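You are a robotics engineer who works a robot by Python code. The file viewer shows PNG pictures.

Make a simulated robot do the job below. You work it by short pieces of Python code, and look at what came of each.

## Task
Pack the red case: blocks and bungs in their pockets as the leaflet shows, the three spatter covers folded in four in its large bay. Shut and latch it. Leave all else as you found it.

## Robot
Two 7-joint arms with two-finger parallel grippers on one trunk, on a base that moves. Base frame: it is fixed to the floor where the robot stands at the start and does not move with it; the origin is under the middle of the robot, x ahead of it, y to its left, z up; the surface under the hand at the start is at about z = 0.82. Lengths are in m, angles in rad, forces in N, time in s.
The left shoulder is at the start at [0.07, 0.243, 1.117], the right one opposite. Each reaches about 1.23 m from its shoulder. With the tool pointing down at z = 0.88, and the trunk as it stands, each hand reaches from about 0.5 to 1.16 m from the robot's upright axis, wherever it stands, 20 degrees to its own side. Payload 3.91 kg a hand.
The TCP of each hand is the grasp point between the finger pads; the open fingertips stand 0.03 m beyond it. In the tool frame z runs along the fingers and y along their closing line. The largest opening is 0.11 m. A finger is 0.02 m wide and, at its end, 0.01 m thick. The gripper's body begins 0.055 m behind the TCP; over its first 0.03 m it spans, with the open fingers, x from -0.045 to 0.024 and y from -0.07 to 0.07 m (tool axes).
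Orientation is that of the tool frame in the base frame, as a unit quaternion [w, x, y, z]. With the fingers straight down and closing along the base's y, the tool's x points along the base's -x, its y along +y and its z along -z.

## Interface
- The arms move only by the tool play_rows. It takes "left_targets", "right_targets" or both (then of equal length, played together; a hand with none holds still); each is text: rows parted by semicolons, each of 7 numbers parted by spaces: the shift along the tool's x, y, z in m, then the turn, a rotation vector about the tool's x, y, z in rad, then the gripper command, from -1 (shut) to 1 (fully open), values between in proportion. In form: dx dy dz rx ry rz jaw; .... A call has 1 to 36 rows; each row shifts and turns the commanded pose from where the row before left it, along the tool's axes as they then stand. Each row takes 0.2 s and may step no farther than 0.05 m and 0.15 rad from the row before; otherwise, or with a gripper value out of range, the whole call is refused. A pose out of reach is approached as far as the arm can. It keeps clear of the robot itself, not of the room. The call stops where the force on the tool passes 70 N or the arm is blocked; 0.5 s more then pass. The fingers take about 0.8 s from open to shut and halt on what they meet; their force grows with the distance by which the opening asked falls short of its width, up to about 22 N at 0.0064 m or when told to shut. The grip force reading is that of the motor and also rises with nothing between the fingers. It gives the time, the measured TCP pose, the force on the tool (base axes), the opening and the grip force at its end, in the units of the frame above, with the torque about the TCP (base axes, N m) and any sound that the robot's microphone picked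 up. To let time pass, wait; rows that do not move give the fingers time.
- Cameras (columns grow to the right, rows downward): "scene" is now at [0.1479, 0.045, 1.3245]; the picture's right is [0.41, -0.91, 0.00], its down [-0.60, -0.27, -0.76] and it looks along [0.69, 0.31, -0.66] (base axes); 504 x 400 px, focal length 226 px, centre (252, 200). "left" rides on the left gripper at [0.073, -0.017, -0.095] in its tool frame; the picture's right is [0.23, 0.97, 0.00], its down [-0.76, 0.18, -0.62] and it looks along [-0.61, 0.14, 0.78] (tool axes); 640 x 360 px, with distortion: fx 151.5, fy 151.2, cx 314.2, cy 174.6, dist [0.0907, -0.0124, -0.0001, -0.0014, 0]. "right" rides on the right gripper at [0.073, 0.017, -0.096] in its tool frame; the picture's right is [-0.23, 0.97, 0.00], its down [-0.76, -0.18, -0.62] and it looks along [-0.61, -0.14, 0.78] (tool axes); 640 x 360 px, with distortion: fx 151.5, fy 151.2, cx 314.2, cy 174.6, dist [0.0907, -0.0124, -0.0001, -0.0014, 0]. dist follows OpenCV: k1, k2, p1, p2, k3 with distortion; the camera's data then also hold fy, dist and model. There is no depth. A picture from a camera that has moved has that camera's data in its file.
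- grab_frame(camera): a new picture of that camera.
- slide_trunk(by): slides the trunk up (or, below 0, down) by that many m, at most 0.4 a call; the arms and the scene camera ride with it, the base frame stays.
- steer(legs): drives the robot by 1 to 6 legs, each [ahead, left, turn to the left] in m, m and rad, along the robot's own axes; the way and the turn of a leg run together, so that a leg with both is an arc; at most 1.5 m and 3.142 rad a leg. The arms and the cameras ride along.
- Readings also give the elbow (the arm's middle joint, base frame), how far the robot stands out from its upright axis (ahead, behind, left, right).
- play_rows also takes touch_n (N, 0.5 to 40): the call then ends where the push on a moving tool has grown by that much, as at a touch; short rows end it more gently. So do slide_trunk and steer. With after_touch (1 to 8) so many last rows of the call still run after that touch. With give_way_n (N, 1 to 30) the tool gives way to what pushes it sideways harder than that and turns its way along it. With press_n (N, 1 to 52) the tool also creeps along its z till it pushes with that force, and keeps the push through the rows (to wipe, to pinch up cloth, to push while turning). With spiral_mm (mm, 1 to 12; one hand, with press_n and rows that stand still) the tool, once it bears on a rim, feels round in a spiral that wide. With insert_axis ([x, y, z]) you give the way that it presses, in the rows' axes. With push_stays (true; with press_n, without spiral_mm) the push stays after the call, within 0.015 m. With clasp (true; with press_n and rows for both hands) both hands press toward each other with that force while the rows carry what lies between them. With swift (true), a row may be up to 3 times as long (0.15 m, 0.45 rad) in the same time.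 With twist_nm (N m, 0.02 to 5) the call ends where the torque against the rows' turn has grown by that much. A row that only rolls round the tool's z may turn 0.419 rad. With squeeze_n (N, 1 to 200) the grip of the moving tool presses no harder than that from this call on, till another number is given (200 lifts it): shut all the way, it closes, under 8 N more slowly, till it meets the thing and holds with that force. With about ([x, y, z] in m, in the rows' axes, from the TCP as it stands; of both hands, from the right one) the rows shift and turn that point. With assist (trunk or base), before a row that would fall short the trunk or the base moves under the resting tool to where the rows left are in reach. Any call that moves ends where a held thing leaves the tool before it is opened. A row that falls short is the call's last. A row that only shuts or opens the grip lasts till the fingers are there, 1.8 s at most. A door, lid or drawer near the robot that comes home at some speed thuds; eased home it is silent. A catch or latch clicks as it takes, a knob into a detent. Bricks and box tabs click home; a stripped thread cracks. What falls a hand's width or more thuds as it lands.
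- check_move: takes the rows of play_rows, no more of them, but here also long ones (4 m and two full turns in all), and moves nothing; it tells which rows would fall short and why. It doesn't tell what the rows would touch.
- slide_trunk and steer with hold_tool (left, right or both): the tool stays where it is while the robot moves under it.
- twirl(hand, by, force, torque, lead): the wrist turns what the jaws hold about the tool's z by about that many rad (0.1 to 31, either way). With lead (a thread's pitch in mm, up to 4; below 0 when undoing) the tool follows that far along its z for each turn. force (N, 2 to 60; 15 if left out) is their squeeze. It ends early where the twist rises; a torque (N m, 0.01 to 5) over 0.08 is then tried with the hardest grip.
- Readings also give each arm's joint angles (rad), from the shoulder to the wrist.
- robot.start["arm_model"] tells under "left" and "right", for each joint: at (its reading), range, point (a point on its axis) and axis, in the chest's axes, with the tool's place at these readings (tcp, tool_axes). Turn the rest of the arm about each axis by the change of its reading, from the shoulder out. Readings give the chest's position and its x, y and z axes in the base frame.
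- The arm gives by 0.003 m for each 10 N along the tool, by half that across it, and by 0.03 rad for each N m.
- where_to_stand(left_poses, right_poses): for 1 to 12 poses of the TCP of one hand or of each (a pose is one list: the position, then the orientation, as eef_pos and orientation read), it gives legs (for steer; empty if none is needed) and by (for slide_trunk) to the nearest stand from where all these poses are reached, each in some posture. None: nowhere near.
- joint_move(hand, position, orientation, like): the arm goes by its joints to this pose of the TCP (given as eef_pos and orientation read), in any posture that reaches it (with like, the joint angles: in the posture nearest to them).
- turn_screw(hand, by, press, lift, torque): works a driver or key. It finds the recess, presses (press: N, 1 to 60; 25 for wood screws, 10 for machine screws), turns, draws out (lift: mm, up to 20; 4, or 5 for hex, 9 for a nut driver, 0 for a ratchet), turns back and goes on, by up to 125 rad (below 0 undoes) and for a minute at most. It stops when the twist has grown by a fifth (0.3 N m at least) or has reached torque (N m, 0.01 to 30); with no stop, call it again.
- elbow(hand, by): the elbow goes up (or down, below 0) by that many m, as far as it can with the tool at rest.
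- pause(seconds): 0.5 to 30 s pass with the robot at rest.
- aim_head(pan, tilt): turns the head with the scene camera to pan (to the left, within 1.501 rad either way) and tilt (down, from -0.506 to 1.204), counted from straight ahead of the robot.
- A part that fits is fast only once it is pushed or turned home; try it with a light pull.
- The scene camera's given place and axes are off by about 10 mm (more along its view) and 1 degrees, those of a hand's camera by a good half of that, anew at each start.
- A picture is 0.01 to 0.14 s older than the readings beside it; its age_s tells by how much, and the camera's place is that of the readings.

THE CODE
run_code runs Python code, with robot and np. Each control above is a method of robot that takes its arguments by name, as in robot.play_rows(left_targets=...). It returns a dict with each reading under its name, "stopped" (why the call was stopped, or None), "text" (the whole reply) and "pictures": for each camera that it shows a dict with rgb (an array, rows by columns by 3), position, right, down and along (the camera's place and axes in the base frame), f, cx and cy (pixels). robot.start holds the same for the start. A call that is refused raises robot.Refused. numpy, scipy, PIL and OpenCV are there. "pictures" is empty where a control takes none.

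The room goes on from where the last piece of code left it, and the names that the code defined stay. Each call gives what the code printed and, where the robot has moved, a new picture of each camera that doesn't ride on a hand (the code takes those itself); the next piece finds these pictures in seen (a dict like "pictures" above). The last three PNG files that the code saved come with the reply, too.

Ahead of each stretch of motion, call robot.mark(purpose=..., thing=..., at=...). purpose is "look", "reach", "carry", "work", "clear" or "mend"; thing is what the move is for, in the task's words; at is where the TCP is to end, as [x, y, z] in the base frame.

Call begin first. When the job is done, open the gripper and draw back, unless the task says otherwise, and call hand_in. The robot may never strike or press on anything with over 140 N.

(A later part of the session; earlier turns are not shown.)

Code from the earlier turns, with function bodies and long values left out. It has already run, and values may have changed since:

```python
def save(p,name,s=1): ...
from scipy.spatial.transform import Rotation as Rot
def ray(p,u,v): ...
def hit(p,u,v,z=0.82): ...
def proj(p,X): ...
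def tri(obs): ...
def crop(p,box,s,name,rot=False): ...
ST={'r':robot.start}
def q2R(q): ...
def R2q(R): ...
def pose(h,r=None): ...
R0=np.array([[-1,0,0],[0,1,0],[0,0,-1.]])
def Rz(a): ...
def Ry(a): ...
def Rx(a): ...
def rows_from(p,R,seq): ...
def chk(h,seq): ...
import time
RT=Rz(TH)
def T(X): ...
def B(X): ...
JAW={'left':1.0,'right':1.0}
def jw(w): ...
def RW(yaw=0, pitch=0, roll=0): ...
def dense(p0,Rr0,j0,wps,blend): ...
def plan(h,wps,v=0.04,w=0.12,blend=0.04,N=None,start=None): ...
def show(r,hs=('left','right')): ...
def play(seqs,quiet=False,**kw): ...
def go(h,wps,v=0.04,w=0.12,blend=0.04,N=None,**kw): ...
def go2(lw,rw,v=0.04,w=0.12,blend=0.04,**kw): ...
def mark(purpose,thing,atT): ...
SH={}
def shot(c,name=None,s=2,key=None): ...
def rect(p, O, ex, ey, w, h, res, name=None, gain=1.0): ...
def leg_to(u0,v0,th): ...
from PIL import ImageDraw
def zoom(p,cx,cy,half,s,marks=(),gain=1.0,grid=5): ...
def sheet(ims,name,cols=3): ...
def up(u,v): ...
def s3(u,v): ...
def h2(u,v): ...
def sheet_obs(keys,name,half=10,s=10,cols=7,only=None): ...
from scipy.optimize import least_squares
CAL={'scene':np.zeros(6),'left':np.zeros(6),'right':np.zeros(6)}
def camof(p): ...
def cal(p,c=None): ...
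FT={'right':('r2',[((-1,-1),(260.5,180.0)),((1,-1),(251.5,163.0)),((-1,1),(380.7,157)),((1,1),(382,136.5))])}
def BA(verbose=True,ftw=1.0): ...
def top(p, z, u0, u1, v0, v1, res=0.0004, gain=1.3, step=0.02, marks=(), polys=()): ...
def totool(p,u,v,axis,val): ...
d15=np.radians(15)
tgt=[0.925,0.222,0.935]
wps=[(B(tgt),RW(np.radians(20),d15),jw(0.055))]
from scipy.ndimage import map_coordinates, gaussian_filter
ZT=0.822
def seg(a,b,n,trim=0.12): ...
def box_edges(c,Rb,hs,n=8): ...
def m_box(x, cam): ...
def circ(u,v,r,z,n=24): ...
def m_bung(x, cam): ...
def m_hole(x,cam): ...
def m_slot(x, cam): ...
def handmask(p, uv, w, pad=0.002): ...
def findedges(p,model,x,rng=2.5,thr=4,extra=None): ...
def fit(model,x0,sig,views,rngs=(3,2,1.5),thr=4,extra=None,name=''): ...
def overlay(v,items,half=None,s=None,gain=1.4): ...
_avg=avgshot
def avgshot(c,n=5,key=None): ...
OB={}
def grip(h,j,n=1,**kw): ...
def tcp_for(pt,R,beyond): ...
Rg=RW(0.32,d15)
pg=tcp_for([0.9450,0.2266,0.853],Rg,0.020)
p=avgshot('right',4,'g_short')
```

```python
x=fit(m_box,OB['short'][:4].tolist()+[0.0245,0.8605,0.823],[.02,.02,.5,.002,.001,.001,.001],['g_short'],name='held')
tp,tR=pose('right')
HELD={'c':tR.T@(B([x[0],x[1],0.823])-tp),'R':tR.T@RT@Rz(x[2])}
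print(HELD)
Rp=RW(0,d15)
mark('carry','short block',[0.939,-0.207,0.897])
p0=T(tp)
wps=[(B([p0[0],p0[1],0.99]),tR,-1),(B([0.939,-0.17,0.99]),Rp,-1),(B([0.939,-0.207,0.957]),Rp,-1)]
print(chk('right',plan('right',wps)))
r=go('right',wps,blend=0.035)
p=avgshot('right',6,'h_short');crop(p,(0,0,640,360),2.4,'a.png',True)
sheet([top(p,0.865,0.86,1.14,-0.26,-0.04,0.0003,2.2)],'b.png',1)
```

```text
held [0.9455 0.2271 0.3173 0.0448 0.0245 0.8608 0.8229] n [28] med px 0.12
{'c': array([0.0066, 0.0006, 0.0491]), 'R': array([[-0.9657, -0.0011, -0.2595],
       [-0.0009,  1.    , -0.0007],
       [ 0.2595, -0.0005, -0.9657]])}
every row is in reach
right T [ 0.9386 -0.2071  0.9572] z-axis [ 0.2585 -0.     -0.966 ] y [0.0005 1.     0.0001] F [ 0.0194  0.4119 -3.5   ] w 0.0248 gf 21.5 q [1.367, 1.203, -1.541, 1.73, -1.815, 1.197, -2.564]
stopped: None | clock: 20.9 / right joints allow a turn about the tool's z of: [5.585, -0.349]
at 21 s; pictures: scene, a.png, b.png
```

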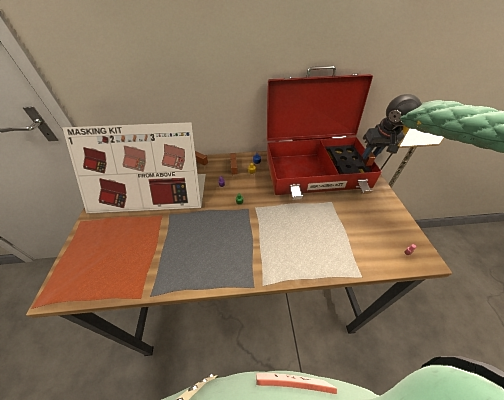

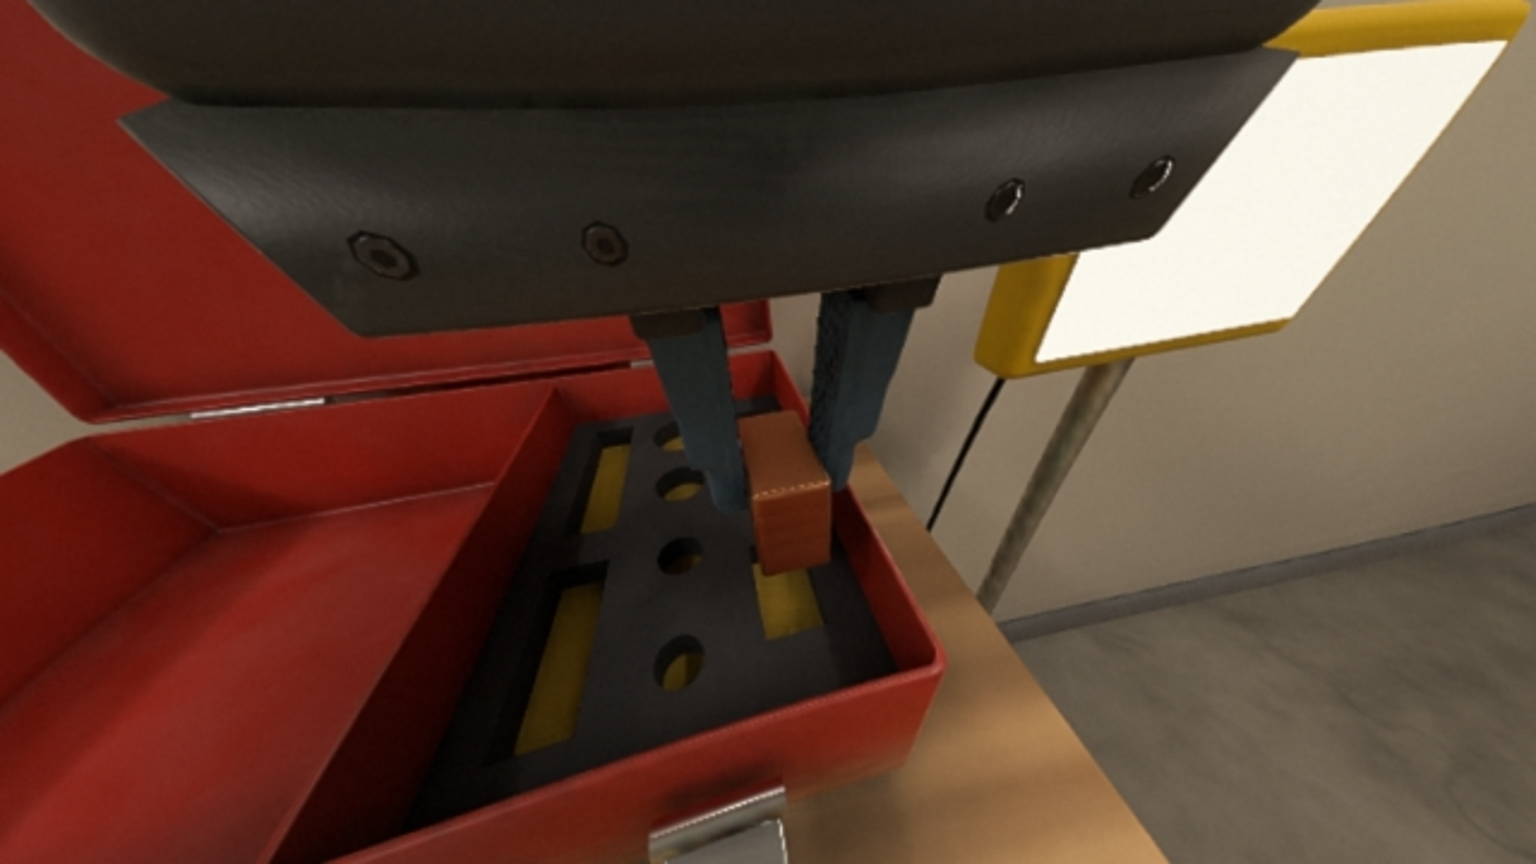

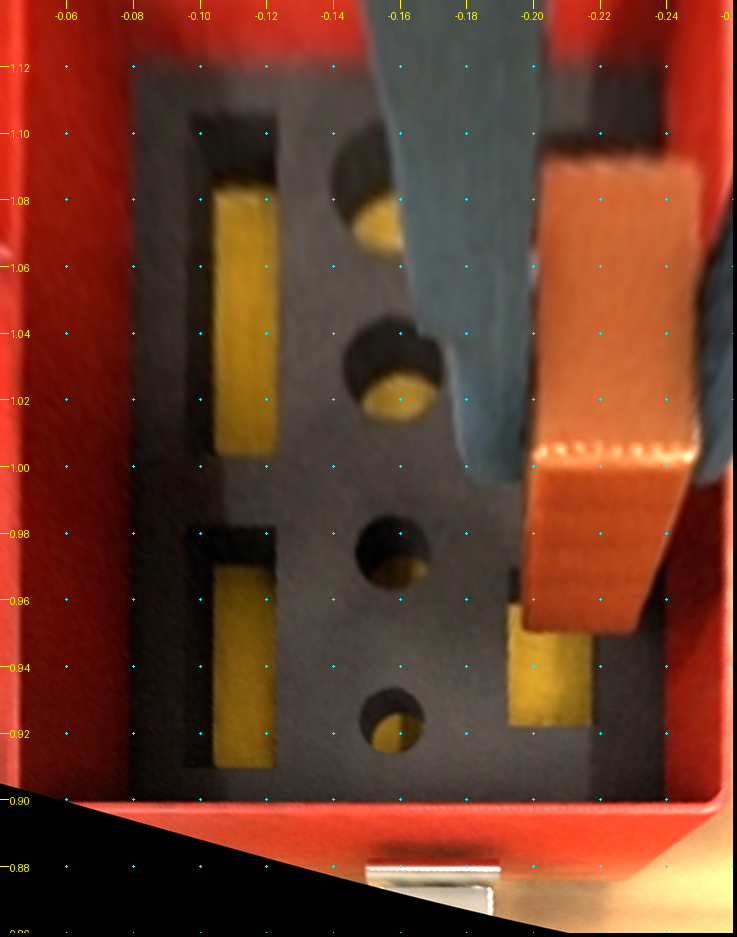

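```python
ZF=0.866
OB['p_long']=np.array([1.053,-0.1095,0,0.102,0.027,ZF]);OB['p_mid']=np.array([0.9455,-0.1095,0,0.072,0.027,ZF]);OB['p_short']=np.array([0.9455,-0.2065,0,0.047,0.027,ZF])
for k,(u,v,d) in {'blue':(1.082,-0.158,.037),'yellow':(1.082,-0.208,.033),'green':(1.028,-0.158,.030),'purple':(1.028,-0.208,.026),'white':(0.973,-0.158,.022),'pink':(0.923,-0.158,.019)}.items(): OB['p_'+k]=np.array([u,v,d/2,ZF])
OB['purple']=fit(m_bung,[0.963,0.364,0.012,0.006,0.845,0.8645,0.823],[.02,.02,.01,.01,.01,.01,.01],['r3','r2'],rngs=(5,3,2,1.5),name='purple')
OB['blue']=fit(m_bung,[1.098,0.206,0.017,0.006,0.845,0.8645,0.823],[.02,.02,.01,.001,.001,.001,.001],['r3','r2'],rngs=(4,3,2,1.5),name='blue')
OB['pink']=fit(m_bung,[0.594,-0.212,0.008,0.006,0.845,0.8645,0.823],[.02,.02,.01,.001,.001,.001,.001],['r0','r_up'],rngs=(4,3,2,1.5),name='pink')
OB['long']=fit(m_box,[1.072,0.3085,0.0,0.1,0.0245,0.8608,0.823],[.02,.02,.5,.01,.001,.001,.001],['r2','r_up','r3'],name='long')
def notred(p,X,uv):
    im=p['rgb'].astype(float);ok=np.ones(len(uv),bool)
    for dx,dy in[(0,0),(2,0),(-2,0),(0,2),(0,-2)]:
        c=im[np.clip(np.round(uv[:,1]+dy).astype(int),0,im.shape[0]-1),np.clip(np.round(uv[:,0]+dx).astype(int),0,im.shape[1]-1)]
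        ok&=~((c[:,0]>1.65*c[:,1])&(c[:,0]>40))
    return ok
ITEMS=[('short',m_box,['r3','r2','r_up'],None),('green',m_bung,['r3','r2','r_up'],None),('yellow',m_bung,['r3','r2','r_up'],None),('purple',m_bung,['r3','r2'],None),('blue',m_bung,['r3','r2'],None),('pink',m_bung,['r0','r_up'],None),('long',m_box,['r2','r_up','r3'],None)]
ITEMS+=[('p_'+k,m_slot,['h_short','r_up']+(['r2'] if k=='short' else []),notred) for k in['long','mid','short']]+[('p_'+k,m_hole,['h_short','r_up','r2'] if k not in('yellow','purple') else ['r_up','r2'],notred) for k in['blue','yellow','green','purple','white','pink']]
VE={}
def calv(v,c=None,e=None):
    q=cal(SH[v],c);e=VE.get(v) if e is None else e
    if e is not None:
        Rv=Rot.from_rotvec(e[3:]).as_matrix();q['position']=q['position']+e[:3]
        for k in('right','down','along'):q[k]=Rv@q[k]
    return q
def joint(items,h='right',iters=(2,1.5)):
    views=sorted({v for it in items for v in it[2]})
    for rng in iters:
        E={(k,v):findedges(calv(v),m,OB[k],rng,3,ex) for k,m,vs,ex in items for v in vs}
        off=np.cumsum([0]+[len(OB[it[0]]) for it in items]);xo=np.concatenate([OB[it[0]] for it in items]);nv=len(views)
        x0=np.r_[CAL[h],0.027,0.0096,ZF,0.823,np.concatenate([VE.get(v,np.zeros(6)) for v in views]),xo]
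        def f(x):
            V={v:calv(v,x[:6],x[10+6*i:16+6*i]) for i,v in enumerate(views)};y=x[10+6*nv:];res=[]
            for i,(k,m,vs,ex) in enumerate(items):
                o=y[off[i]:off[i+1]]
                for v in vs:
                    ok,q,nn=E[k,v];res.append((((proj(V[v],B(m(o,T(V[v]['position']))[0]))-q)*nn).sum(1))[ok]/0.6)
                res.append([(o[-1]-(x[8] if k.startswith('p_') else x[9]))/0.00005]);res.append((o-xo[off[i]:off[i+1]])/0.01)
            v,L=FT[h];tp,tR=SH[v]['tcp'];q=cal(SH[v],x[:6])
            for (sx,sy),uv in L: res.append((proj(q,tp+tR@np.array([sx*x[7],sy*0.055,x[6]]))[0]-uv)/0.35)
            res.append(x[:6]/[.004,.004,.006,.007,.007,.007]);res.append([(x[6]-0.028)/0.003,(x[7]-0.01)/0.0005])
            res.append((x[10:10+6*nv].reshape(-1,6)/[.0004,.0004,.0004,.001,.001,.001]).ravel())
            return np.concatenate(res)
        s=least_squares(f,x0,loss='soft_l1',x_scale=0.01,max_nfev=12);x=s.x
        CAL[h]=x[:6].copy()
        for i,v in enumerate(views):VE[v]=x[10+6*i:16+6*i].copy()
        for i,it in enumerate(items):OB[it[0]]=x[10+6*nv:][off[i]:off[i+1]].copy()
    sd=np.sqrt(np.diag(np.linalg.pinv(s.jac.T@s.jac)))
    print('cal',x[:6],sd[:6],'tip',x[6:8],sd[6:8],'ZF ZT',x[8:10],sd[8:10],'med',np.median(abs(s.fun))*0.6)
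    for v in views:print(v,VE[v])
    for it in items:print(it[0],OB[it[0]])
t0=time.time();joint(ITEMS);print(time.time()-t0)
its=[(m,OB[k]) for k,m,_,_ in ITEMS if k.startswith('p_')]
sheet([overlay('h_short',its,half=85,s=5,gain=2.5),overlay('r_up',its,half=42,s=10,gain=2.5)],'a.png',2)
```

```text
purple [0.9637 0.3633 0.0117 0.0059 0.846  0.8654 0.8249] n [72, 72] med px 0.22
blue [1.1013 0.205  0.0174 0.0061 0.8451 0.8645 0.8236] n [58, 74] med px 0.12
pink [ 0.5944 -0.2128  0.0079  0.0062  0.8445  0.8638  0.8233] n [65, 65] med px 0.29
long [1.0733 0.31   0.0139 0.0994 0.0236 0.8601 0.8216] n [70, 68, 35] med px 0.23
cal [-0.0004 -0.0037  0.009   0.0104 -0.0047 -0.0015] [0.0003 0.001  0.0011 0.0015 0.0012 0.0012] tip [0.0267 0.0097] [0.0014 0.0003] ZF ZT [0.8661 0.8234] [0.0015 0.0014] med 0.15219154211062635
h_short [-0.     -0.0001 -0.0001 -0.      0.      0.0001]
r0 [-0.     -0.0001  0.0001 -0.0001 -0.      0.    ]
r2 [ 0.0003 -0.     -0.0001  0.0004 -0.0001 -0.0003]
r3 [-0.0003 -0.0001 -0.0002 -0.      0.0001  0.0002]
r_up [ 0.0004  0.0001  0.0005  0.0002 -0.0004 -0.0002]
short [0.9445 0.2266 0.3134 0.0439 0.0235 0.8605 0.8234]
green [0.863  0.2972 0.0138 0.0063 0.8452 0.8645 0.8234]
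yellow [1.0345 0.2345 0.0157 0.0061 0.8451 0.8645 0.8234]
purple [0.9636 0.3635 0.0116 0.0059 0.8455 0.865  0.8234]
blue [1.1011 0.2052 0.0174 0.0061 0.8448 0.8641 0.8234]
pink [ 0.5945 -0.2128  0.0079  0.0062  0.8443  0.8637  0.8234]
long [1.0734 0.3099 0.0139 0.0995 0.0237 0.8606 0.8234]
p_long [ 1.0531 -0.11   -0.      0.1019  0.027   0.866 ]
p_mid [ 0.9452 -0.1097 -0.      0.072   0.027   0.8661]
p_short [ 0.9451 -0.206  -0.      0.0469  0.0269  0.8661]
p_blue [ 1.0824 -0.1579  0.0185  0.8661]
p_yellow [ 1.0821 -0.2079  0.0165  0.866 ]
p_green [ 1.0279 -0.158   0.0148  0.866 ]
p_purple [ 1.028  -0.208   0.0123  0.866 ]
p_white [ 0.9731 -0.158   0.0109  0.8661]
p_pink [ 0.9231 -0.1578  0.0096  0.8661]
23.715290546417236
at 21 s; pictures: a.png
```

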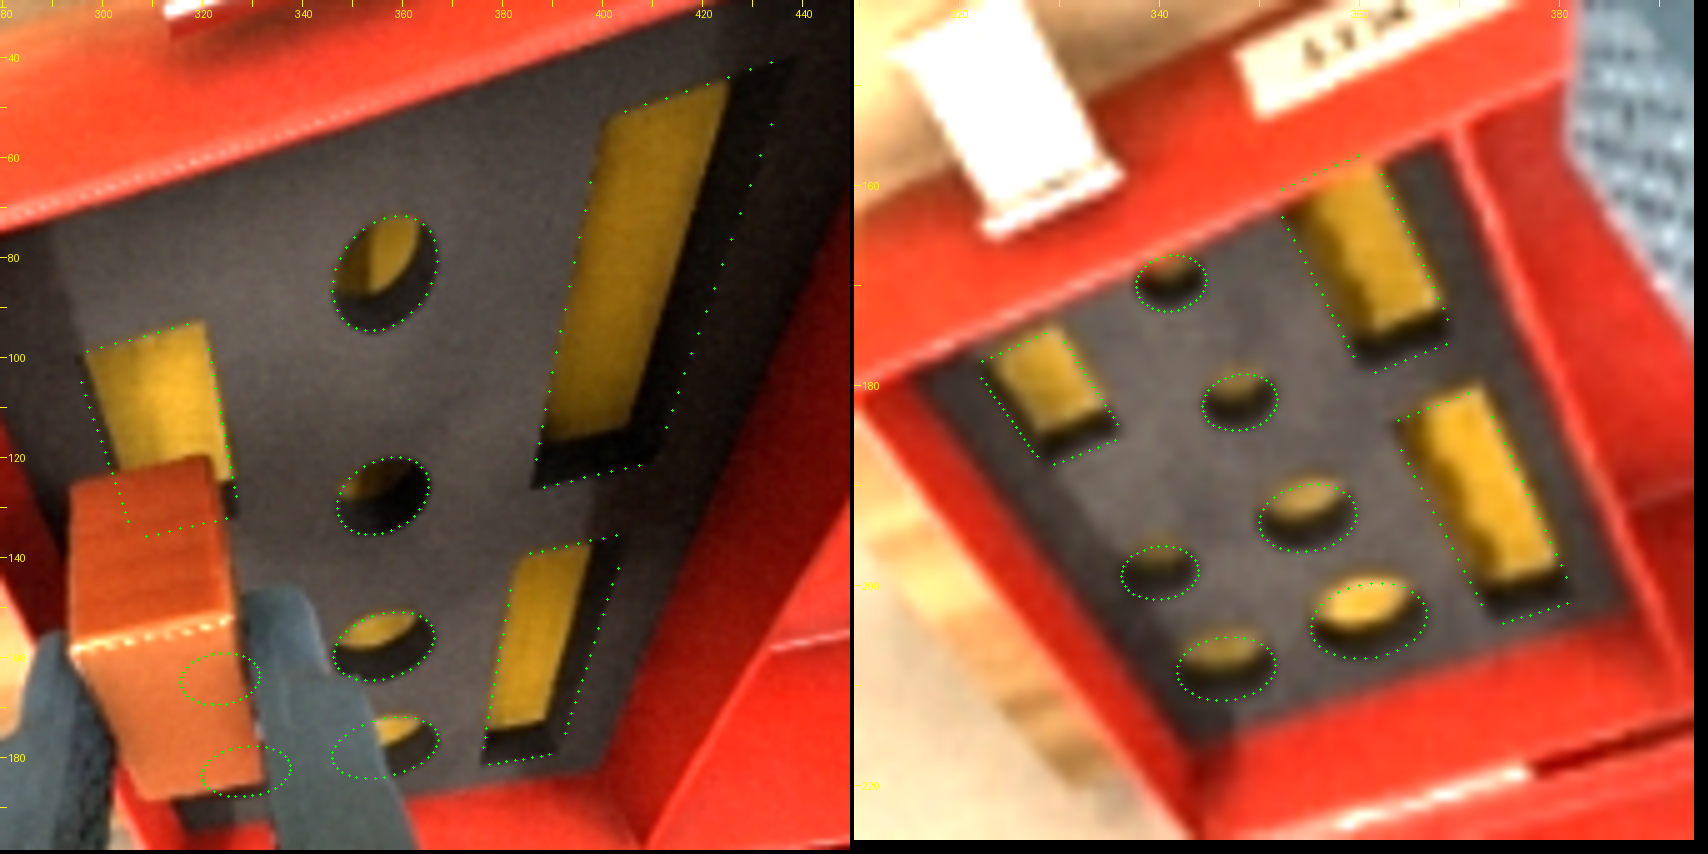

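```python
def fit(model,x0,sig,views,rngs=(3,2,1.5),thr=4,extra=None,name=''):
    x0=np.array(x0,float);x=x0.copy();sig=np.array(sig,float);ps=[cal(SH[v]) for v in views]
    for rng in rngs:
        E=[findedges(p,model,x,rng,thr,extra) for p in ps]
        f=lambda x:np.concatenate([(((proj(p,B(model(x,T(p['position']))[0]))-q)*nn).sum(1))[V] for p,(V,q,nn) in zip(ps,E)])
        for it in range(5):
            r=f(x);J=np.stack([(f(x+1e-6*e)-r)/1e-6 for e in np.eye(len(x))],1)
            w=1/(1+(r/0.5)**2)/0.4**2
            x=x-np.linalg.solve(J.T@(J*w[:,None])+np.diag(9/sig**2),J.T@(w*r)+9*(x-x0)/sig**2)
    r=f(x)
    if name is not None: print(name,x,'n',[int(e[0].sum()) for e in E],'med px %.2f'%np.median(abs(r)))
    return x
for k in['long','mid']: fit(m_slot,OB['p_'+k],[.02,.02,.3,.01,.01,1e-5],['h_short'],(1.5,1.5),3,notred,k)
for k in['long','mid','short']: fit(m_slot,OB['p_'+k],[.02,.02,.3,.01,.01,1e-5],['r_up'],(1.5,1.5),3,notred,k+' up')
fit(m_slot,OB['p_short'],[.02,.02,.3,1e-4,1e-4,1e-5],['h_short'],(1.5,1.5),3,notred,'short')
for k in['blue','green','white','pink']:
    fit(m_hole,OB['p_'+k],[.02,.02,.01,1e-5],['h_short'],(1.5,1.5),3,notred,k)
    fit(m_hole,OB['p_'+k],[.02,.02,.01,.02],['h_short','r_up','r2'],(1.5,1.5),3,notred,k+' 3v')
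def held_box(view,L,W=0.0245,Hh=0.0378):
    tp,tR=SH[view]['tcp']
    def mod(x,cam):
        c=T(tp+tR@x[:3]);Rb=RT.T@tR@HELD['R']@Rot.from_rotvec(x[3:6]).as_matrix();Xs=[];Ts=[];V=[]
        for X,Tn,n1,n2 in box_edges(c+Rb[:,2]*Hh/2,Rb,[L/2,W/2,Hh/2],12):
            d=cam-X;d/=np.linalg.norm(d,axis=1)[:,None];a,b=d@n1,d@n2
            Xs.append(X);Ts.append(Tn);V.append((np.maximum(a,b)>0.15)&(np.minimum(abs(a),abs(b))>0.02))
        return np.vstack(Xs),np.vstack(Ts),np.concatenate(V)
    x=fit(mod,np.r_[HELD['c'],0,0,0],[.006,.006,.006,.01,.1,.01],[view],name='held '+view)
    return x,mod
for v in['g_short','h_short']: x,mod=held_box(v,0.0448)
sheet([overlay('h_short',[(mod,x)],gain=2)],'a.png',1)
```

```text
long [ 1.0533 -0.11   -0.0054  0.1018  0.0271  0.866 ] n [44] med px 0.10
mid [ 0.9454 -0.1096 -0.0116  0.072   0.027   0.8661] n [42] med px 0.16
long up [ 1.0516 -0.1097 -0.0072  0.1015  0.0271  0.866 ] n [42] med px 0.08
mid up [ 0.9438 -0.1096 -0.0056  0.0719  0.0272  0.8661] n [31] med px 0.03
short up [ 0.9437 -0.2056 -0.0097  0.0467  0.0271  0.8661] n [23] med px 0.03
short [ 0.9452 -0.2059 -0.0012  0.0469  0.0269  0.8661] n [22] med px 0.11
blue [ 1.083  -0.1592  0.0196  0.8661] n [13] med px 0.08
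blue 3v [ 1.0823 -0.1579  0.0184  0.8661] n [13, 31, 22] med px 0.11
green [ 1.0282 -0.1581  0.015   0.866 ] n [24] med px 0.09
green 3v [ 1.0277 -0.1579  0.0147  0.866 ] n [24, 31, 23] med px 0.11
white [ 0.9733 -0.1579  0.011   0.8661] n [31] med px 0.08
white 3v [ 0.9729 -0.158   0.0108  0.8664] n [31, 27, 32] med px 0.19
pink [ 0.9233 -0.1578  0.0097  0.8661] n [32] med px 0.10
pink 3v [ 0.923  -0.1578  0.0095  0.8665] n [32, 16, 32] med px 0.21
held g_short [ 0.007   0.0007  0.0491 -0.0022  0.0022 -0.0004] n [56] med px 0.19
held h_short [ 0.0069  0.0003  0.0494 -0.0008 -0.0052 -0.0006] n [54] med px 0.11
at 21 s; pictures: a.png
```

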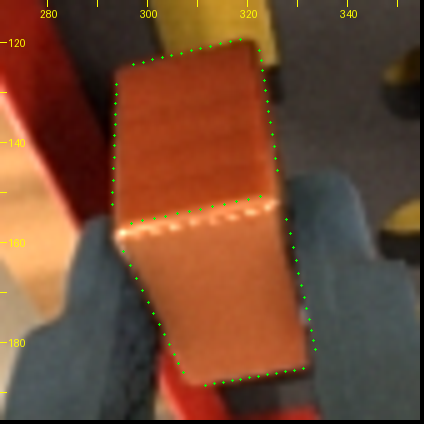

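```python
CY=-0.003
def place_pose(u,v,z,yaw=CY):
    R=RT@Rz(yaw)@HELD['R'].T
    return B([u,v,z])-R@HELD['c'],R
def held_now():
    tp,tR=pose('right');Rb=RT.T@tR@HELD['R'];return T(tp+tR@HELD['c']),Rot.from_matrix(Rb).as_rotvec()
HELD['c']=x[:3].copy();HELD['R']=HELD['R']@Rot.from_rotvec(x[3:]).as_matrix()
r=go('right',[(*place_pose(0.9452,-0.2060,0.871),-1)],v=0.025)
print(held_now())
```

```text
right T [ 0.9394 -0.2067  0.9205] z-axis [ 0.2585 -0.     -0.966 ] y [0.0005 1.     0.0001] F [-0.1052  0.3449 -3.5   ] w 0.0248 gf 22.0 q [1.323, 1.19, -1.552, 1.71, -1.841, 1.148, -2.559]
stopped: None | clock: 21.9 / right joints allow a turn about the tool's z of: [5.585, -0.349]
(array([ 0.9455, -0.2063,  0.871 ]), array([-0.    , -0.0042, -0.002 ]))
at 22 s; pictures: scene
```

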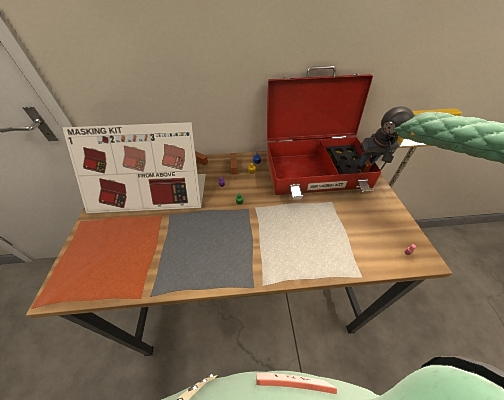

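```python
r=go('right',[(*place_pose(0.9452,-0.2060,0.847),-1)],v=0.004,touch_n=5)
print(held_now())
p=avgshot('right',4,'i_short');crop(p,(200,40,440,220),4,'a.png',True)
```

```text
right T [ 0.9395 -0.2056  0.9022] z-axis [ 0.2566  0.0003 -0.9665] y [0.0004 1.     0.0004] F [-0.3349  0.6228 -2.4   ] w 0.0248 gf 22.3 q [1.3, 1.18, -1.555, 1.698, -1.854, 1.126, -2.555]
stopped: stopped in row 8 (right hand): the force on the tool changed by as much as was asked; the commanded pose now lies on the row's line, as far along as the tool got | clock: 24.0 / right joints allow a turn about the tool's z of: [5.585, -0.349] / stopped in row 8 (right hand): the force on the tool changed by as much as was asked; the commanded pose now lies on the row's line, as far along as the tool got
(array([ 0.9455, -0.2053,  0.8527]), array([ 0.0003, -0.0023, -0.002 ]))
at 24 s; pictures: scene, a.png
```

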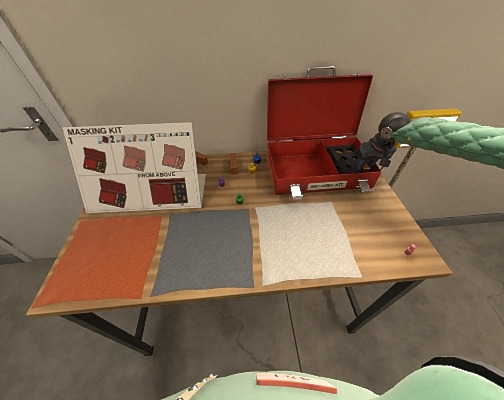

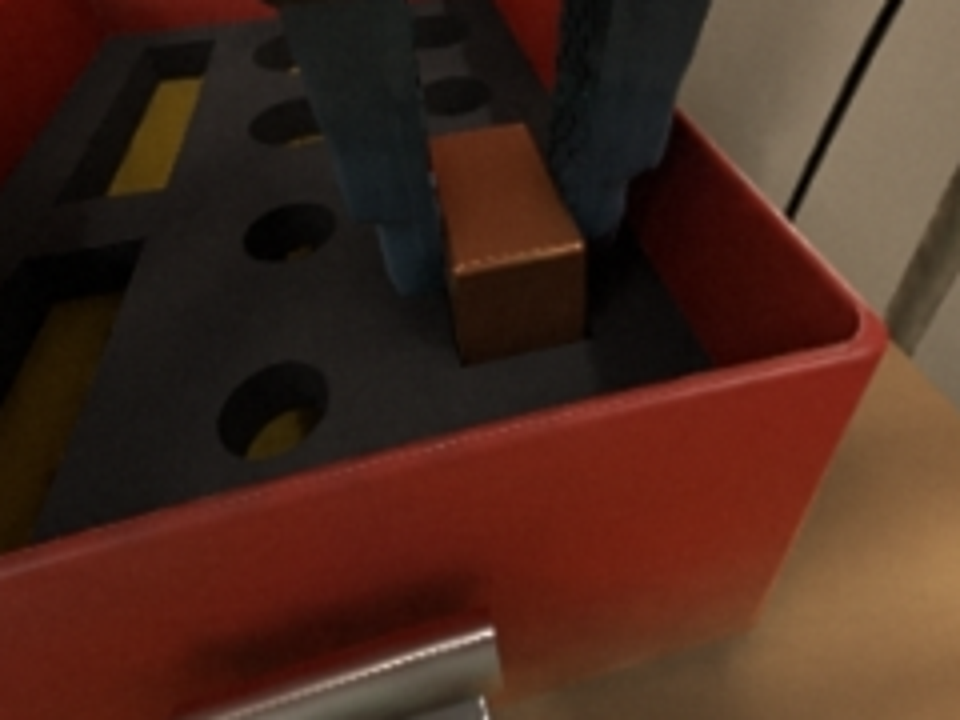

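```python
print('elbow',T(ST['r']['right_elbow']),'chest',T(ST['r']['chest position']))
OB['mid']=fit(m_box,[1.118,0.455,0.7,0.069,0.0237,0.8606,0.8234],[.02,.02,.5,.001,.001,.0005,.0005],['r2','r3','scene1','scene2'],rngs=(3,2,1.5),name='mid')
p=cal(SH['r3']);wb=T(hit(p,*up(419,364),0.8645));print('white',wb)
OB['white']=fit(m_bung,[wb[0],wb[1],0.0098,0.006,0.845,0.8645,0.8234],[.02,.02,.003,.001,.0005,.0005,.0005],['r3'],name='white')
for uv in [(310,369),(500,375),(760,381)]: print('back edge',T(hit(p,*up(*uv),0.8234)))
for uv in [(542,456),(432,453),(148,648),(170,788)]: print('leaflet foot',T(hit(p,*up(*uv),0.825)))
o=T(p['position'])
for uv in [(58,220),(300,371),(432,453)]:
    d=T(ray(p,*up(*uv)));print('gusset',[o+d*(vv-o[1])/d[1] for vv in(0.47,0.5,0.52)])
sheet([overlay(v,[(m_box,OB['mid'])]) for v in['r2','r3','scene1','scene2']]+[overlay('r3',[(m_bung,OB['white'])])],'a.png',3)
```

```text
elbow [ 0.447  -0.4236  1.203 ] chest [0.1496 0.3043 1.2662]
mid [1.128  0.4593 0.8416 0.0688 0.0237 0.8605 0.8234] n [61, 11, 71, 66] med px 0.20
white [1.1128 0.5792 0.8645]
white [1.1137 0.5812 0.0102 0.006  0.8451 0.8645 0.8233] n [38] med px 0.14
back edge [1.1766 0.8013 0.8234]
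back edge [1.1738 0.5747 0.8234]
back edge [1.1708 0.2806 0.8234]
leaflet foot [1.0372 0.4322 0.825 ]
leaflet foot [1.0364 0.5224 0.825 ]
leaflet foot [0.8918 0.5225 0.825 ]
leaflet foot [0.8495 0.4403 0.825 ]
gusset [array([0.9617, 0.47  , 0.9895]), array([0.9761, 0.5   , 0.9881]), array([0.9858, 0.52  , 0.9872])]
gusset [array([0.9823, 0.47  , 0.9235]), array([0.9992, 0.5   , 0.9146]), array([1.0104, 0.52  , 0.9087])]
gusset [array([1.0029, 0.47  , 0.8544]), array([1.0221, 0.5   , 0.8376]), array([1.0349, 0.52  , 0.8264])]
at 24 s; pictures: a.png
```

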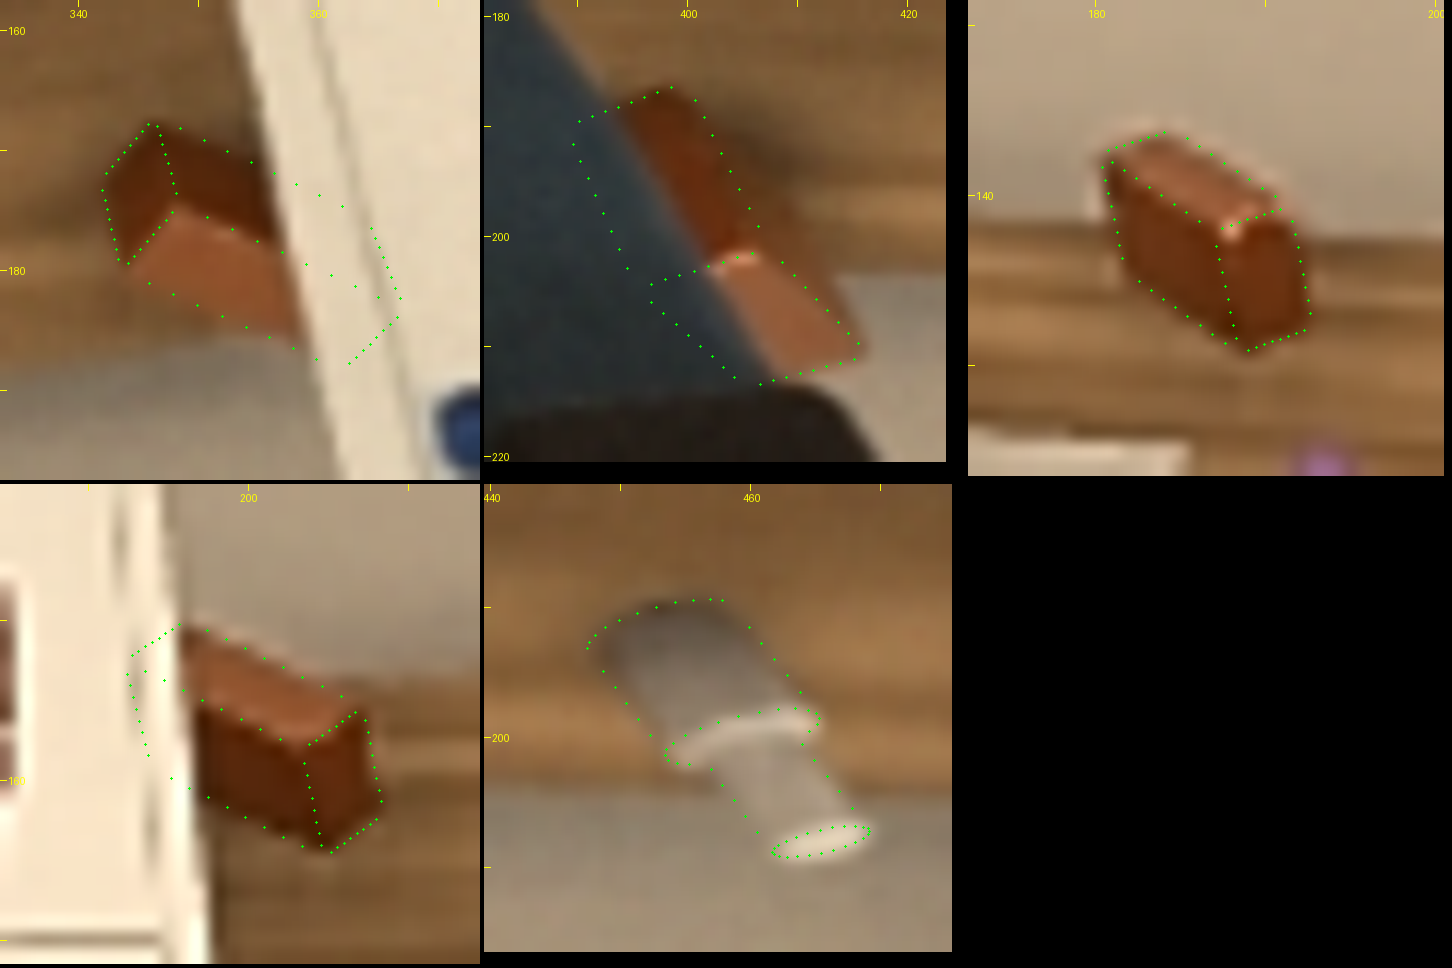

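```python
for v,uv in [('scene2',(1262,686)),('scene2',(1330,679)),('scene1',(1200,792)),('scene1',(1490,820)),('scene2',(20,790)),('scene2',(150,772))]:
    print('floor/wall',T(hit(cal(SH[v]),*s3(*uv),0.0)))
for nm,obs in {'lid_tr':[('r2',up(1452,28)),('scene1',s3(1051,222))],'lid_tl':[('scene1',s3(742,217)),('r_up',up(-10,80))]}.items():
    X,e=tri([(cal(SH[v]),*uv) for v,uv in obs]);print(nm,T(X),e)
AM=robot.start['arm_model']
def fk(h,q,r=None):
    r=r or ST['r'];m=AM[h];Rc=np.array(r['chest axes']).T;pc=np.array(r['chest position'])
    Rr=np.eye(3);t=np.zeros(3);pts_=[]
    for i in range(7):
        pt=Rr@np.array(m['point'][i])+t;ax=Rr@np.array(m['axis'][i]);pts_.append(pt)
        Ri=Rot.from_rotvec(ax/np.linalg.norm(ax)*(q[i]-m['at'][i])).as_matrix()
        Rr=Ri@Rr;t=Ri@(t-pt)+pt
    return [pc+Rc@p for p in pts_],pc+Rc@(Rr@np.array(m['tcp'])+t),Rr@np.array(m['tool_axes']).T,Rc
for h in('left','right'):
    ps,tcp,Rt,Rc=fk(h,ST['r'][h+'_joint angles']);print(h,T(tcp),T(pose(h)[0]),T(ps[3]),T(ST['r'][h+'_elbow']),T(ps[5]),np.round(Rc@Rt-pose(h)[1],3).max())
print(ST['r']['chest axes'])
```

```text
floor/wall [ 1.1814 -1.0897  0.    ]
floor/wall [ 1.185  -1.2789  0.    ]
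floor/wall [ 1.1845 -0.8607  0.    ]
floor/wall [ 1.1877 -1.4565  0.    ]
floor/wall [1.1864 1.966  0.    ]
floor/wall [1.2055 1.6839 0.    ]
lid_tr [ 1.1614 -0.2382  1.1442] [0.0002094969120711245, 0.0002094969120708938]
lid_tl [1.2308 0.169  1.1338] [0.0010530004864794792, 0.001053000486479171]
left [0.6942 1.1447 1.1897] [0.7027 1.1485 1.1816] [0.1075 1.0556 1.1258] [0.1083 1.0586 1.124 ] [0.5649 1.1049 1.3231] 0.006
right [ 0.9336 -0.2087  0.9063] [ 0.9395 -0.2056  0.9022] [ 0.4466 -0.4268  1.2015] [ 0.447  -0.4236  1.203 ] [ 0.8834 -0.2094  1.0896] 0.007
[[0.9561, 0.2929, -0.006], [-0.2929, 0.9561, -0.0009], [0.0055, 0.0026, 1.0]]
at 24 s; pictures: none, as the robot has not moved
```

```python
def fkj(h,q,r=None):
    r=r or ST['r'];m=AM[h];Rc=np.array(r['chest axes']).T;pc=np.array(r['chest position'])
    Rr=np.eye(3);t=np.zeros(3);pts_=[];axs=[]
    for i in range(7):
        pt=Rr@np.array(m['point'][i])+t;ax=Rr@np.array(m['axis'][i]);ax/=np.linalg.norm(ax);pts_.append(pc+Rc@pt);axs.append(Rc@ax)
        Ri=Rot.from_rotvec(ax*(q[i]-m['at'][i])).as_matrix();Rr=Ri@Rr;t=Ri@(t-pt)+pt
    Rt=Rc@Rr@np.array(m['tool_axes']).T;tcp=pc+Rc@(Rr@np.array(m['tcp'])+t)+Rc@np.array([0.0075,0.003,-0.006])
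    J=np.array([np.r_[np.cross(a,tcp-p),a] for p,a in zip(pts_,axs)]).T
    return pts_,tcp,Rt,J
def iktrack(h,seq,r=None,q=None):
    r=r or ST['r'];q=np.array(r[h+'_joint angles'] if q is None else q,float);lim=np.array(AM[h]['range']);out=[]
    for p,R,j in seq:
        for it in range(12):
            ps,tcp,Rt,J=fkj(h,q,r);e=np.r_[p-tcp,Rot.from_matrix(R@Rt.T).as_rotvec()]
            if np.linalg.norm(e)<1e-4:break
            dq=J.T@np.linalg.solve(J@J.T+1e-4*np.eye(6),e);dq*=min(1,0.2/abs(dq).max());q=np.clip(q+dq,lim[:,0],lim[:,1])
        out.append((q.copy(),ps,np.linalg.norm(e)))
    return out
def boxpts(lo,hi,n=(3,5,2)):
    return np.array(np.meshgrid(*[np.linspace(a,b,k) for a,b,k in zip(lo,hi,n)])).reshape(3,-1).T
def handpts(h,w):
    sg=1 if h=='right' else -1;hw=max(0.064,w/2+0.017)
    G={'body':(boxpts([-.045,-hw,-.085],[.024,hw,-.055],(4,9,3)),0),
       'upper':(boxpts([-.04,-.05,-.12],[.03,.05,-.085],(3,5,2)),0),
       'cam':(np.array([[0.078,sg*0.018,-0.102],[0.09,sg*0.02,-0.115],[0.07,sg*0.015,-0.135]]),0.02),
       'neck':(np.array([[0,0,z] for z in(-.13,-.15,-.17)]),0.04),'ball':(np.array([[0,0,-.2]]),0.048)}
    F=[]
    for s in(-1,1):
        F.append(boxpts([-.01,s*w/2,0],[.01,s*(w/2+.009),.027],(2,2,4)));F.append(boxpts([-.01,s*w/2,-.055],[.01,s*(w/2+.014),0],(2,2,6)))
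    G['fing']=(np.vstack(F),0)
    return G
def sdbox(X,c,hs,Rb=np.eye(3)):
    d=abs((X-np.array(c))@Rb)-np.array(hs);return np.linalg.norm(np.maximum(d,0),axis=1)+np.minimum(d.max(1),0)
def aabb(lo,hi): lo=np.array(lo);hi=np.array(hi);return lambda X:sdbox(X,(lo+hi)/2,(hi-lo)/2)
Rl=Ry(np.radians(30.5));Rlid=Ry(np.radians(10))
ENV={'wall':lambda X:1.195-X[:,0],'table':aabb([0.52,-0.31,0.79],[1.172,0.89,0.8234]),
 'leaflet':lambda X:sdbox(X,[0.925,0.638,0.954],[0.003,0.202,0.152],Rl),
 'gusset':lambda X:np.minimum(sdbox(X,[1.0,0.638,0.9],[0.012,0.12,0.088],Ry(-0.3)),aabb([0.85,0.432,0.82],[1.038,0.84,0.827])(X)),
 'c_front':aabb([0.883,-0.24,0.82],[0.887,0.157,0.907]),'c_back':aabb([1.118,-0.24,0.82],[1.122,0.157,0.907]),
 'c_left':aabb([0.883,0.154,0.82],[1.122,0.157,0.907]),'c_right':aabb([0.883,-0.24,0.82],[1.122,-0.237,0.907]),'c_div':aabb([0.883,-0.08,0.82],[1.122,-0.076,0.902]),
 'latchL':aabb([0.82,0.065,0.83],[0.884,0.108,0.88]),'latchR':aabb([0.82,-0.191,0.83],[0.884,-0.148,0.88]),
 'lid':lambda X:np.minimum.reduce([sdbox(X,np.array([1.121,-0.041,0.908])+Rlid@c,hs,Rlid) for c,hs in[([0.019,0,0.119],[0.001,0.198,0.119]),([0.01,0.197,0.119],[0.01,0.001,0.119]),([0.01,-0.197,0.119],[0.01,0.001,0.119]),([0.01,0,0.238],[0.01,0.198,0.002]),([0.01,0,0.26],[0.004,0.055,0.022])]])}
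def clear(h,seq,lim=0.02,r=None,q=None,skip=()):
    tr=iktrack(h,seq,r,q);best={}
    for i,((p,R,j),(qq,ps,e)) in enumerate(zip(seq,tr)):
        G={k:(T(p+X@R.T),rad) for k,(X,rad) in handpts(h,(j+1)/2*0.11 if j>-1 else 0.012).items()}
        G['fore']=(T(np.linspace(ps[5],ps[3],20)),0.045);G['upperarm']=(T(np.linspace(ps[1],ps[3],12)),0.07)
        for k,(X,rad) in G.items():
            for n,f in ENV.items():
                if n in skip: continue
                d=f(X).min()-rad
                if d<best.get((k,n),(9,0))[0]:best[k,n]=(round(float(d),4),i)
    print(h,len(seq),'rows; near:',{k:v for k,v in best.items() if v[0]<lim},'ik err %.4f'%max(t[2] for t in tr),'elbow',T(tr[-1][1][3]),'q',tr[-1][0].round(2))
    return tr
d30=np.radians(30)
m=OB['mid'];Rg=RW(m[2],d30);pg=tcp_for([m[0],m[1],0.851],Rg,0.018)
ph=pg-0.05*Rg[:,2]+[0,0,0.012]
tp,tR=pose('right')
JAW['right']=jw(0.032)
wps=[(tp+[0,0,0.075],tR,jw(0.032)),(B([0.99,0.22,0.985]),RW(0.6,np.radians(25)),jw(0.045)),(ph,Rg,jw(0.045))]
sq=plan('right',wps);clear('right',sq+plan('right',[(pg,Rg,jw(0.045))],start=(ph,Rg)));print(chk('right',sq+[(pg,Rg,0)]),T(ph),T(pg))
JAW['right']=-1
```

```text
right 24 rows; near: {('body', 'wall'): (0.0177, 23), ('fing', 'table'): (0.0148, 23), ('fing', 'c_right'): (0.0064, 0)} ik err 0.0154 elbow [0.7317 0.0027 1.1215] q [ 1.3   0.18 -1.56  1.09 -1.86  0.9  -3.  ]
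every row is in reach [1.1053 0.4339 0.9219] [1.122  0.4526 0.8666]
at 24 s; pictures: scene
```

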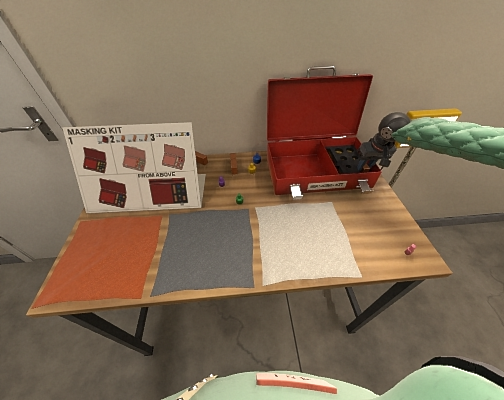

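```python
mark('clear','short block',T(pose('right')[0])+[0,0,0.06])
r=grip('right',jw(0.032))
mark('reach','middle block',T(pg))
r=go('right',wps)
print('elbow',T(r['right_elbow']))
p=avgshot('right',5,'h_mid');crop(p,(0,0,640,360),2.4,'a.png',True)
x=fit(m_box,OB['mid'],[.02,.02,.5,.004,.001,.0005,.0005],['h_mid'],name='mid')
xw=fit(m_bung,OB['white'],[.02,.02,.003,.001,.0005,.0005,.0005],['h_mid','r3'],name='white')
sheet([overlay('h_mid',[(m_box,x)]),overlay('h_mid',[(m_bung,xw)])],'b.png',2)
```

```text
right T [ 0.9391 -0.2058  0.9012] z-axis [ 0.2548  0.0006 -0.967 ] y [0.0004 1.     0.0007] F [-0.2009  0.3737 -0.1   ] w 0.0318 gf 0.0 q [1.299, 1.178, -1.555, 1.695, -1.852, 1.129, -2.557]
stopped: None | clock: 25.3 / right joints allow a turn about the tool's z of: [5.585, -0.349]
right T [1.1071 0.4329 0.9206] z-axis [ 0.3304  0.3691 -0.8687] y [-0.7426  0.6697  0.0021] F [0.7567 0.0858 0.7   ] w 0.0458 gf 0.1 q [1.333, 0.257, -1.52, 1.236, -1.878, 0.965, -2.957]
stopped: None | clock: 29.8 / right joints allow a turn about the tool's z of: [6.283, 0.0]
elbow [ 0.7322 -0.0374  1.144 ]
mid [1.1296 0.4597 0.8713 0.0692 0.0237 0.8606 0.8233] n [40] med px 0.19
white [1.1145 0.5818 0.0098 0.0063 0.8451 0.8645 0.8232] n [69, 35] med px 0.21
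at 30 s; pictures: scene, a.png, b.png
```

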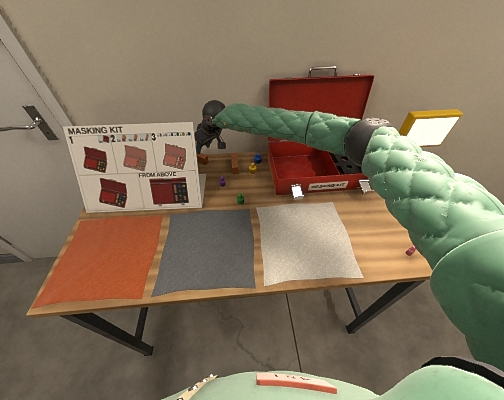

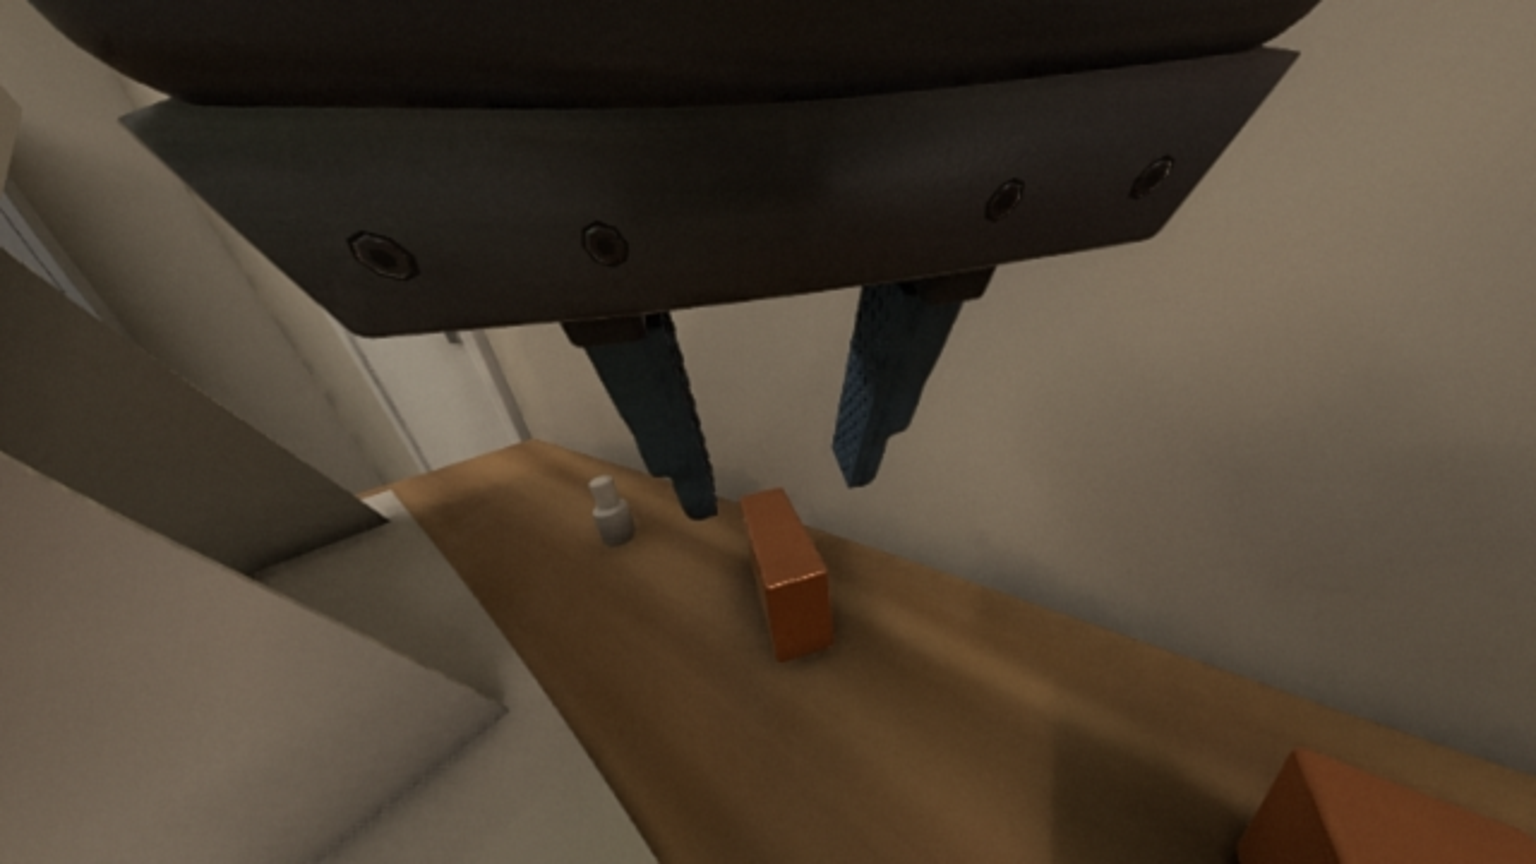

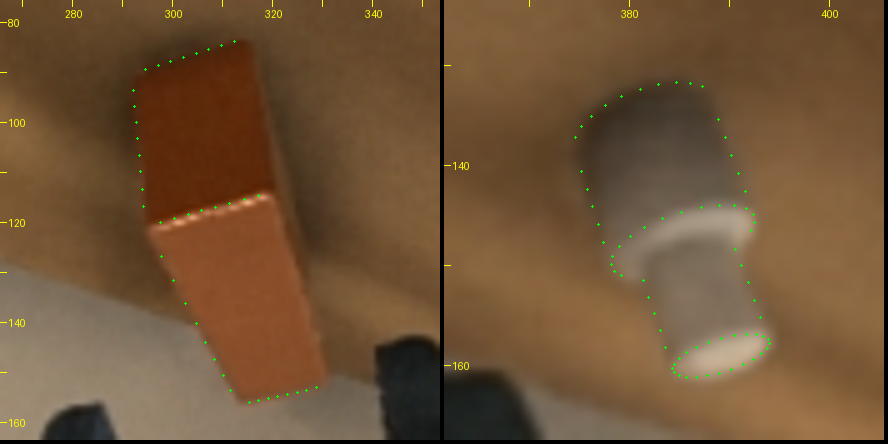

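```python
OB['mid']=x;OB['white']=xw
Rg=RW(0.845,d30);pg=tcp_for([x[0],x[1],0.854],Rg,0.018)
sq=plan('right',[(pg,Rg,jw(0.042))],v=0.02);print(chk('right',sq))
r=play({'right':sq})
r=grip('right',-1)
p=avgshot('right',4,'g_mid')
tp,tR=pose('right')
HELD={'c':tR.T@(B([x[0],x[1],0.8234])-tp),'R':Ry(-d30).T@R0}
HELD['R']=RW(0,d30).T@RT;HELD['c'][1]=0.0003
xh,mod=held_box('g_mid',0.0698)
HELD['c']=xh[:3].copy()
sheet([overlay('g_mid',[(mod,xh)],gain=2)],'a.png',1)
```

```text
every row is in reach
right T [1.1232 0.4545 0.8708] z-axis [ 0.3335  0.3798 -0.8629] y [-0.7491  0.6625  0.0021] F [0.594  0.2391 0.6   ] w 0.0427 gf 0.0 q [1.475, 0.161, -1.881, 1.108, -1.599, 0.705, -2.979]
stopped: None | clock: 31.9 / right joints allow a turn about the tool's z of: [5.934, 0.0]
right T [1.1236 0.4543 0.8709] z-axis [ 0.3313  0.3795 -0.8638] y [-0.7503  0.6611  0.0027] F [ 0.8237 -0.0388  0.6   ] w 0.0248 gf 21.8 q [1.473, 0.161, -1.878, 1.105, -1.595, 0.709, -2.986]
stopped: None | clock: 32.8 / right joints allow a turn about the tool's z of: [5.934, 0.0]
held g_mid [ 0.0167  0.      0.0464 -0.0017 -0.0002  0.0013] n [55] med px 0.11
at 33 s; pictures: scene, a.png
```

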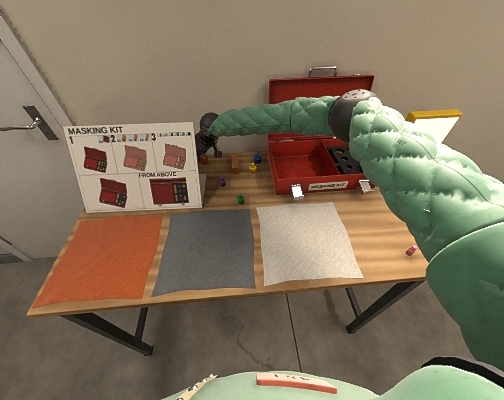

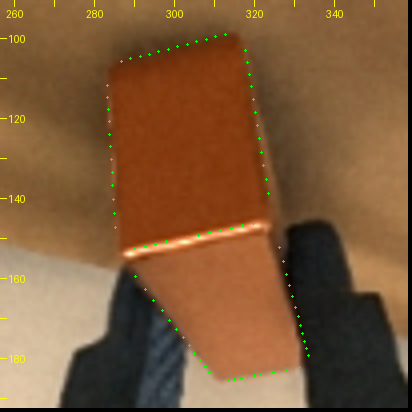

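```python
tp,tR=pose('right')
pp,Rp=place_pose(0.9453,-0.1097,0.876)
wps=[(B([1.108,0.432,0.935]),RW(0.80,d30),-1),(B([1.0,0.24,0.985]),RW(0.45,d30),-1),(pp+[0,0,0.062],Rp,-1),(pp,Rp,-1)]
sq=plan('right',wps,blend=[0.03,0.08,0.025]);tr=clear('right',sq,0.03);c=chk('right',sq);print(c)
assert c.startswith('every')
mark('carry','middle block',T(pp)-[0,0,0.024])
r=play({'right':sq})
p=avgshot('right',5,'h_mid2')
xh,mod=held_box('h_mid2',0.0698)
for k in['white','pink']: fit(m_hole,OB['p_'+k],[.02,.02,.01,1e-5],['h_mid2'],(1.5,1.5),3,notred,k)
print(held_now())
crop(p,(160,20,480,240),4,'a.png',True)
```

```text
right 19 rows; near: {('body', 'wall'): (0.0198, 0), ('fing', 'c_div'): (0.0147, 18)} ik err 0.0000 elbow [ 0.4824 -0.4073  1.2949] q [ 1.75  1.12 -2.13  1.9  -2.12  0.84 -2.09]
every row is in reach
right T [ 0.9359 -0.1108  0.926 ] z-axis [ 0.4994 -0.0039 -0.8663] y [ 0.0039  1.     -0.0023] F [ 0.   0.  -5.8] w 0.0248 gf 22.0 q [1.709, 1.119, -2.086, 1.897, -2.136, 0.853, -2.089]
stopped: None | clock: 37.1 / right joints allow a turn about the tool's z of: [5.236, -1.047]
held h_mid2 [ 0.0153  0.0006  0.0452 -0.0015 -0.0462  0.0016] n [44] med px 0.17
white [ 0.9734 -0.1585  0.011   0.8661] n [25] med px 0.02
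pink [ 0.923  -0.1584  0.0097  0.8661] n [15] med px 0.07
(array([ 0.9446, -0.1109,  0.8774]), array([-0.0023,  0.0007, -0.0039]))
at 37 s; pictures: scene, a.png
```

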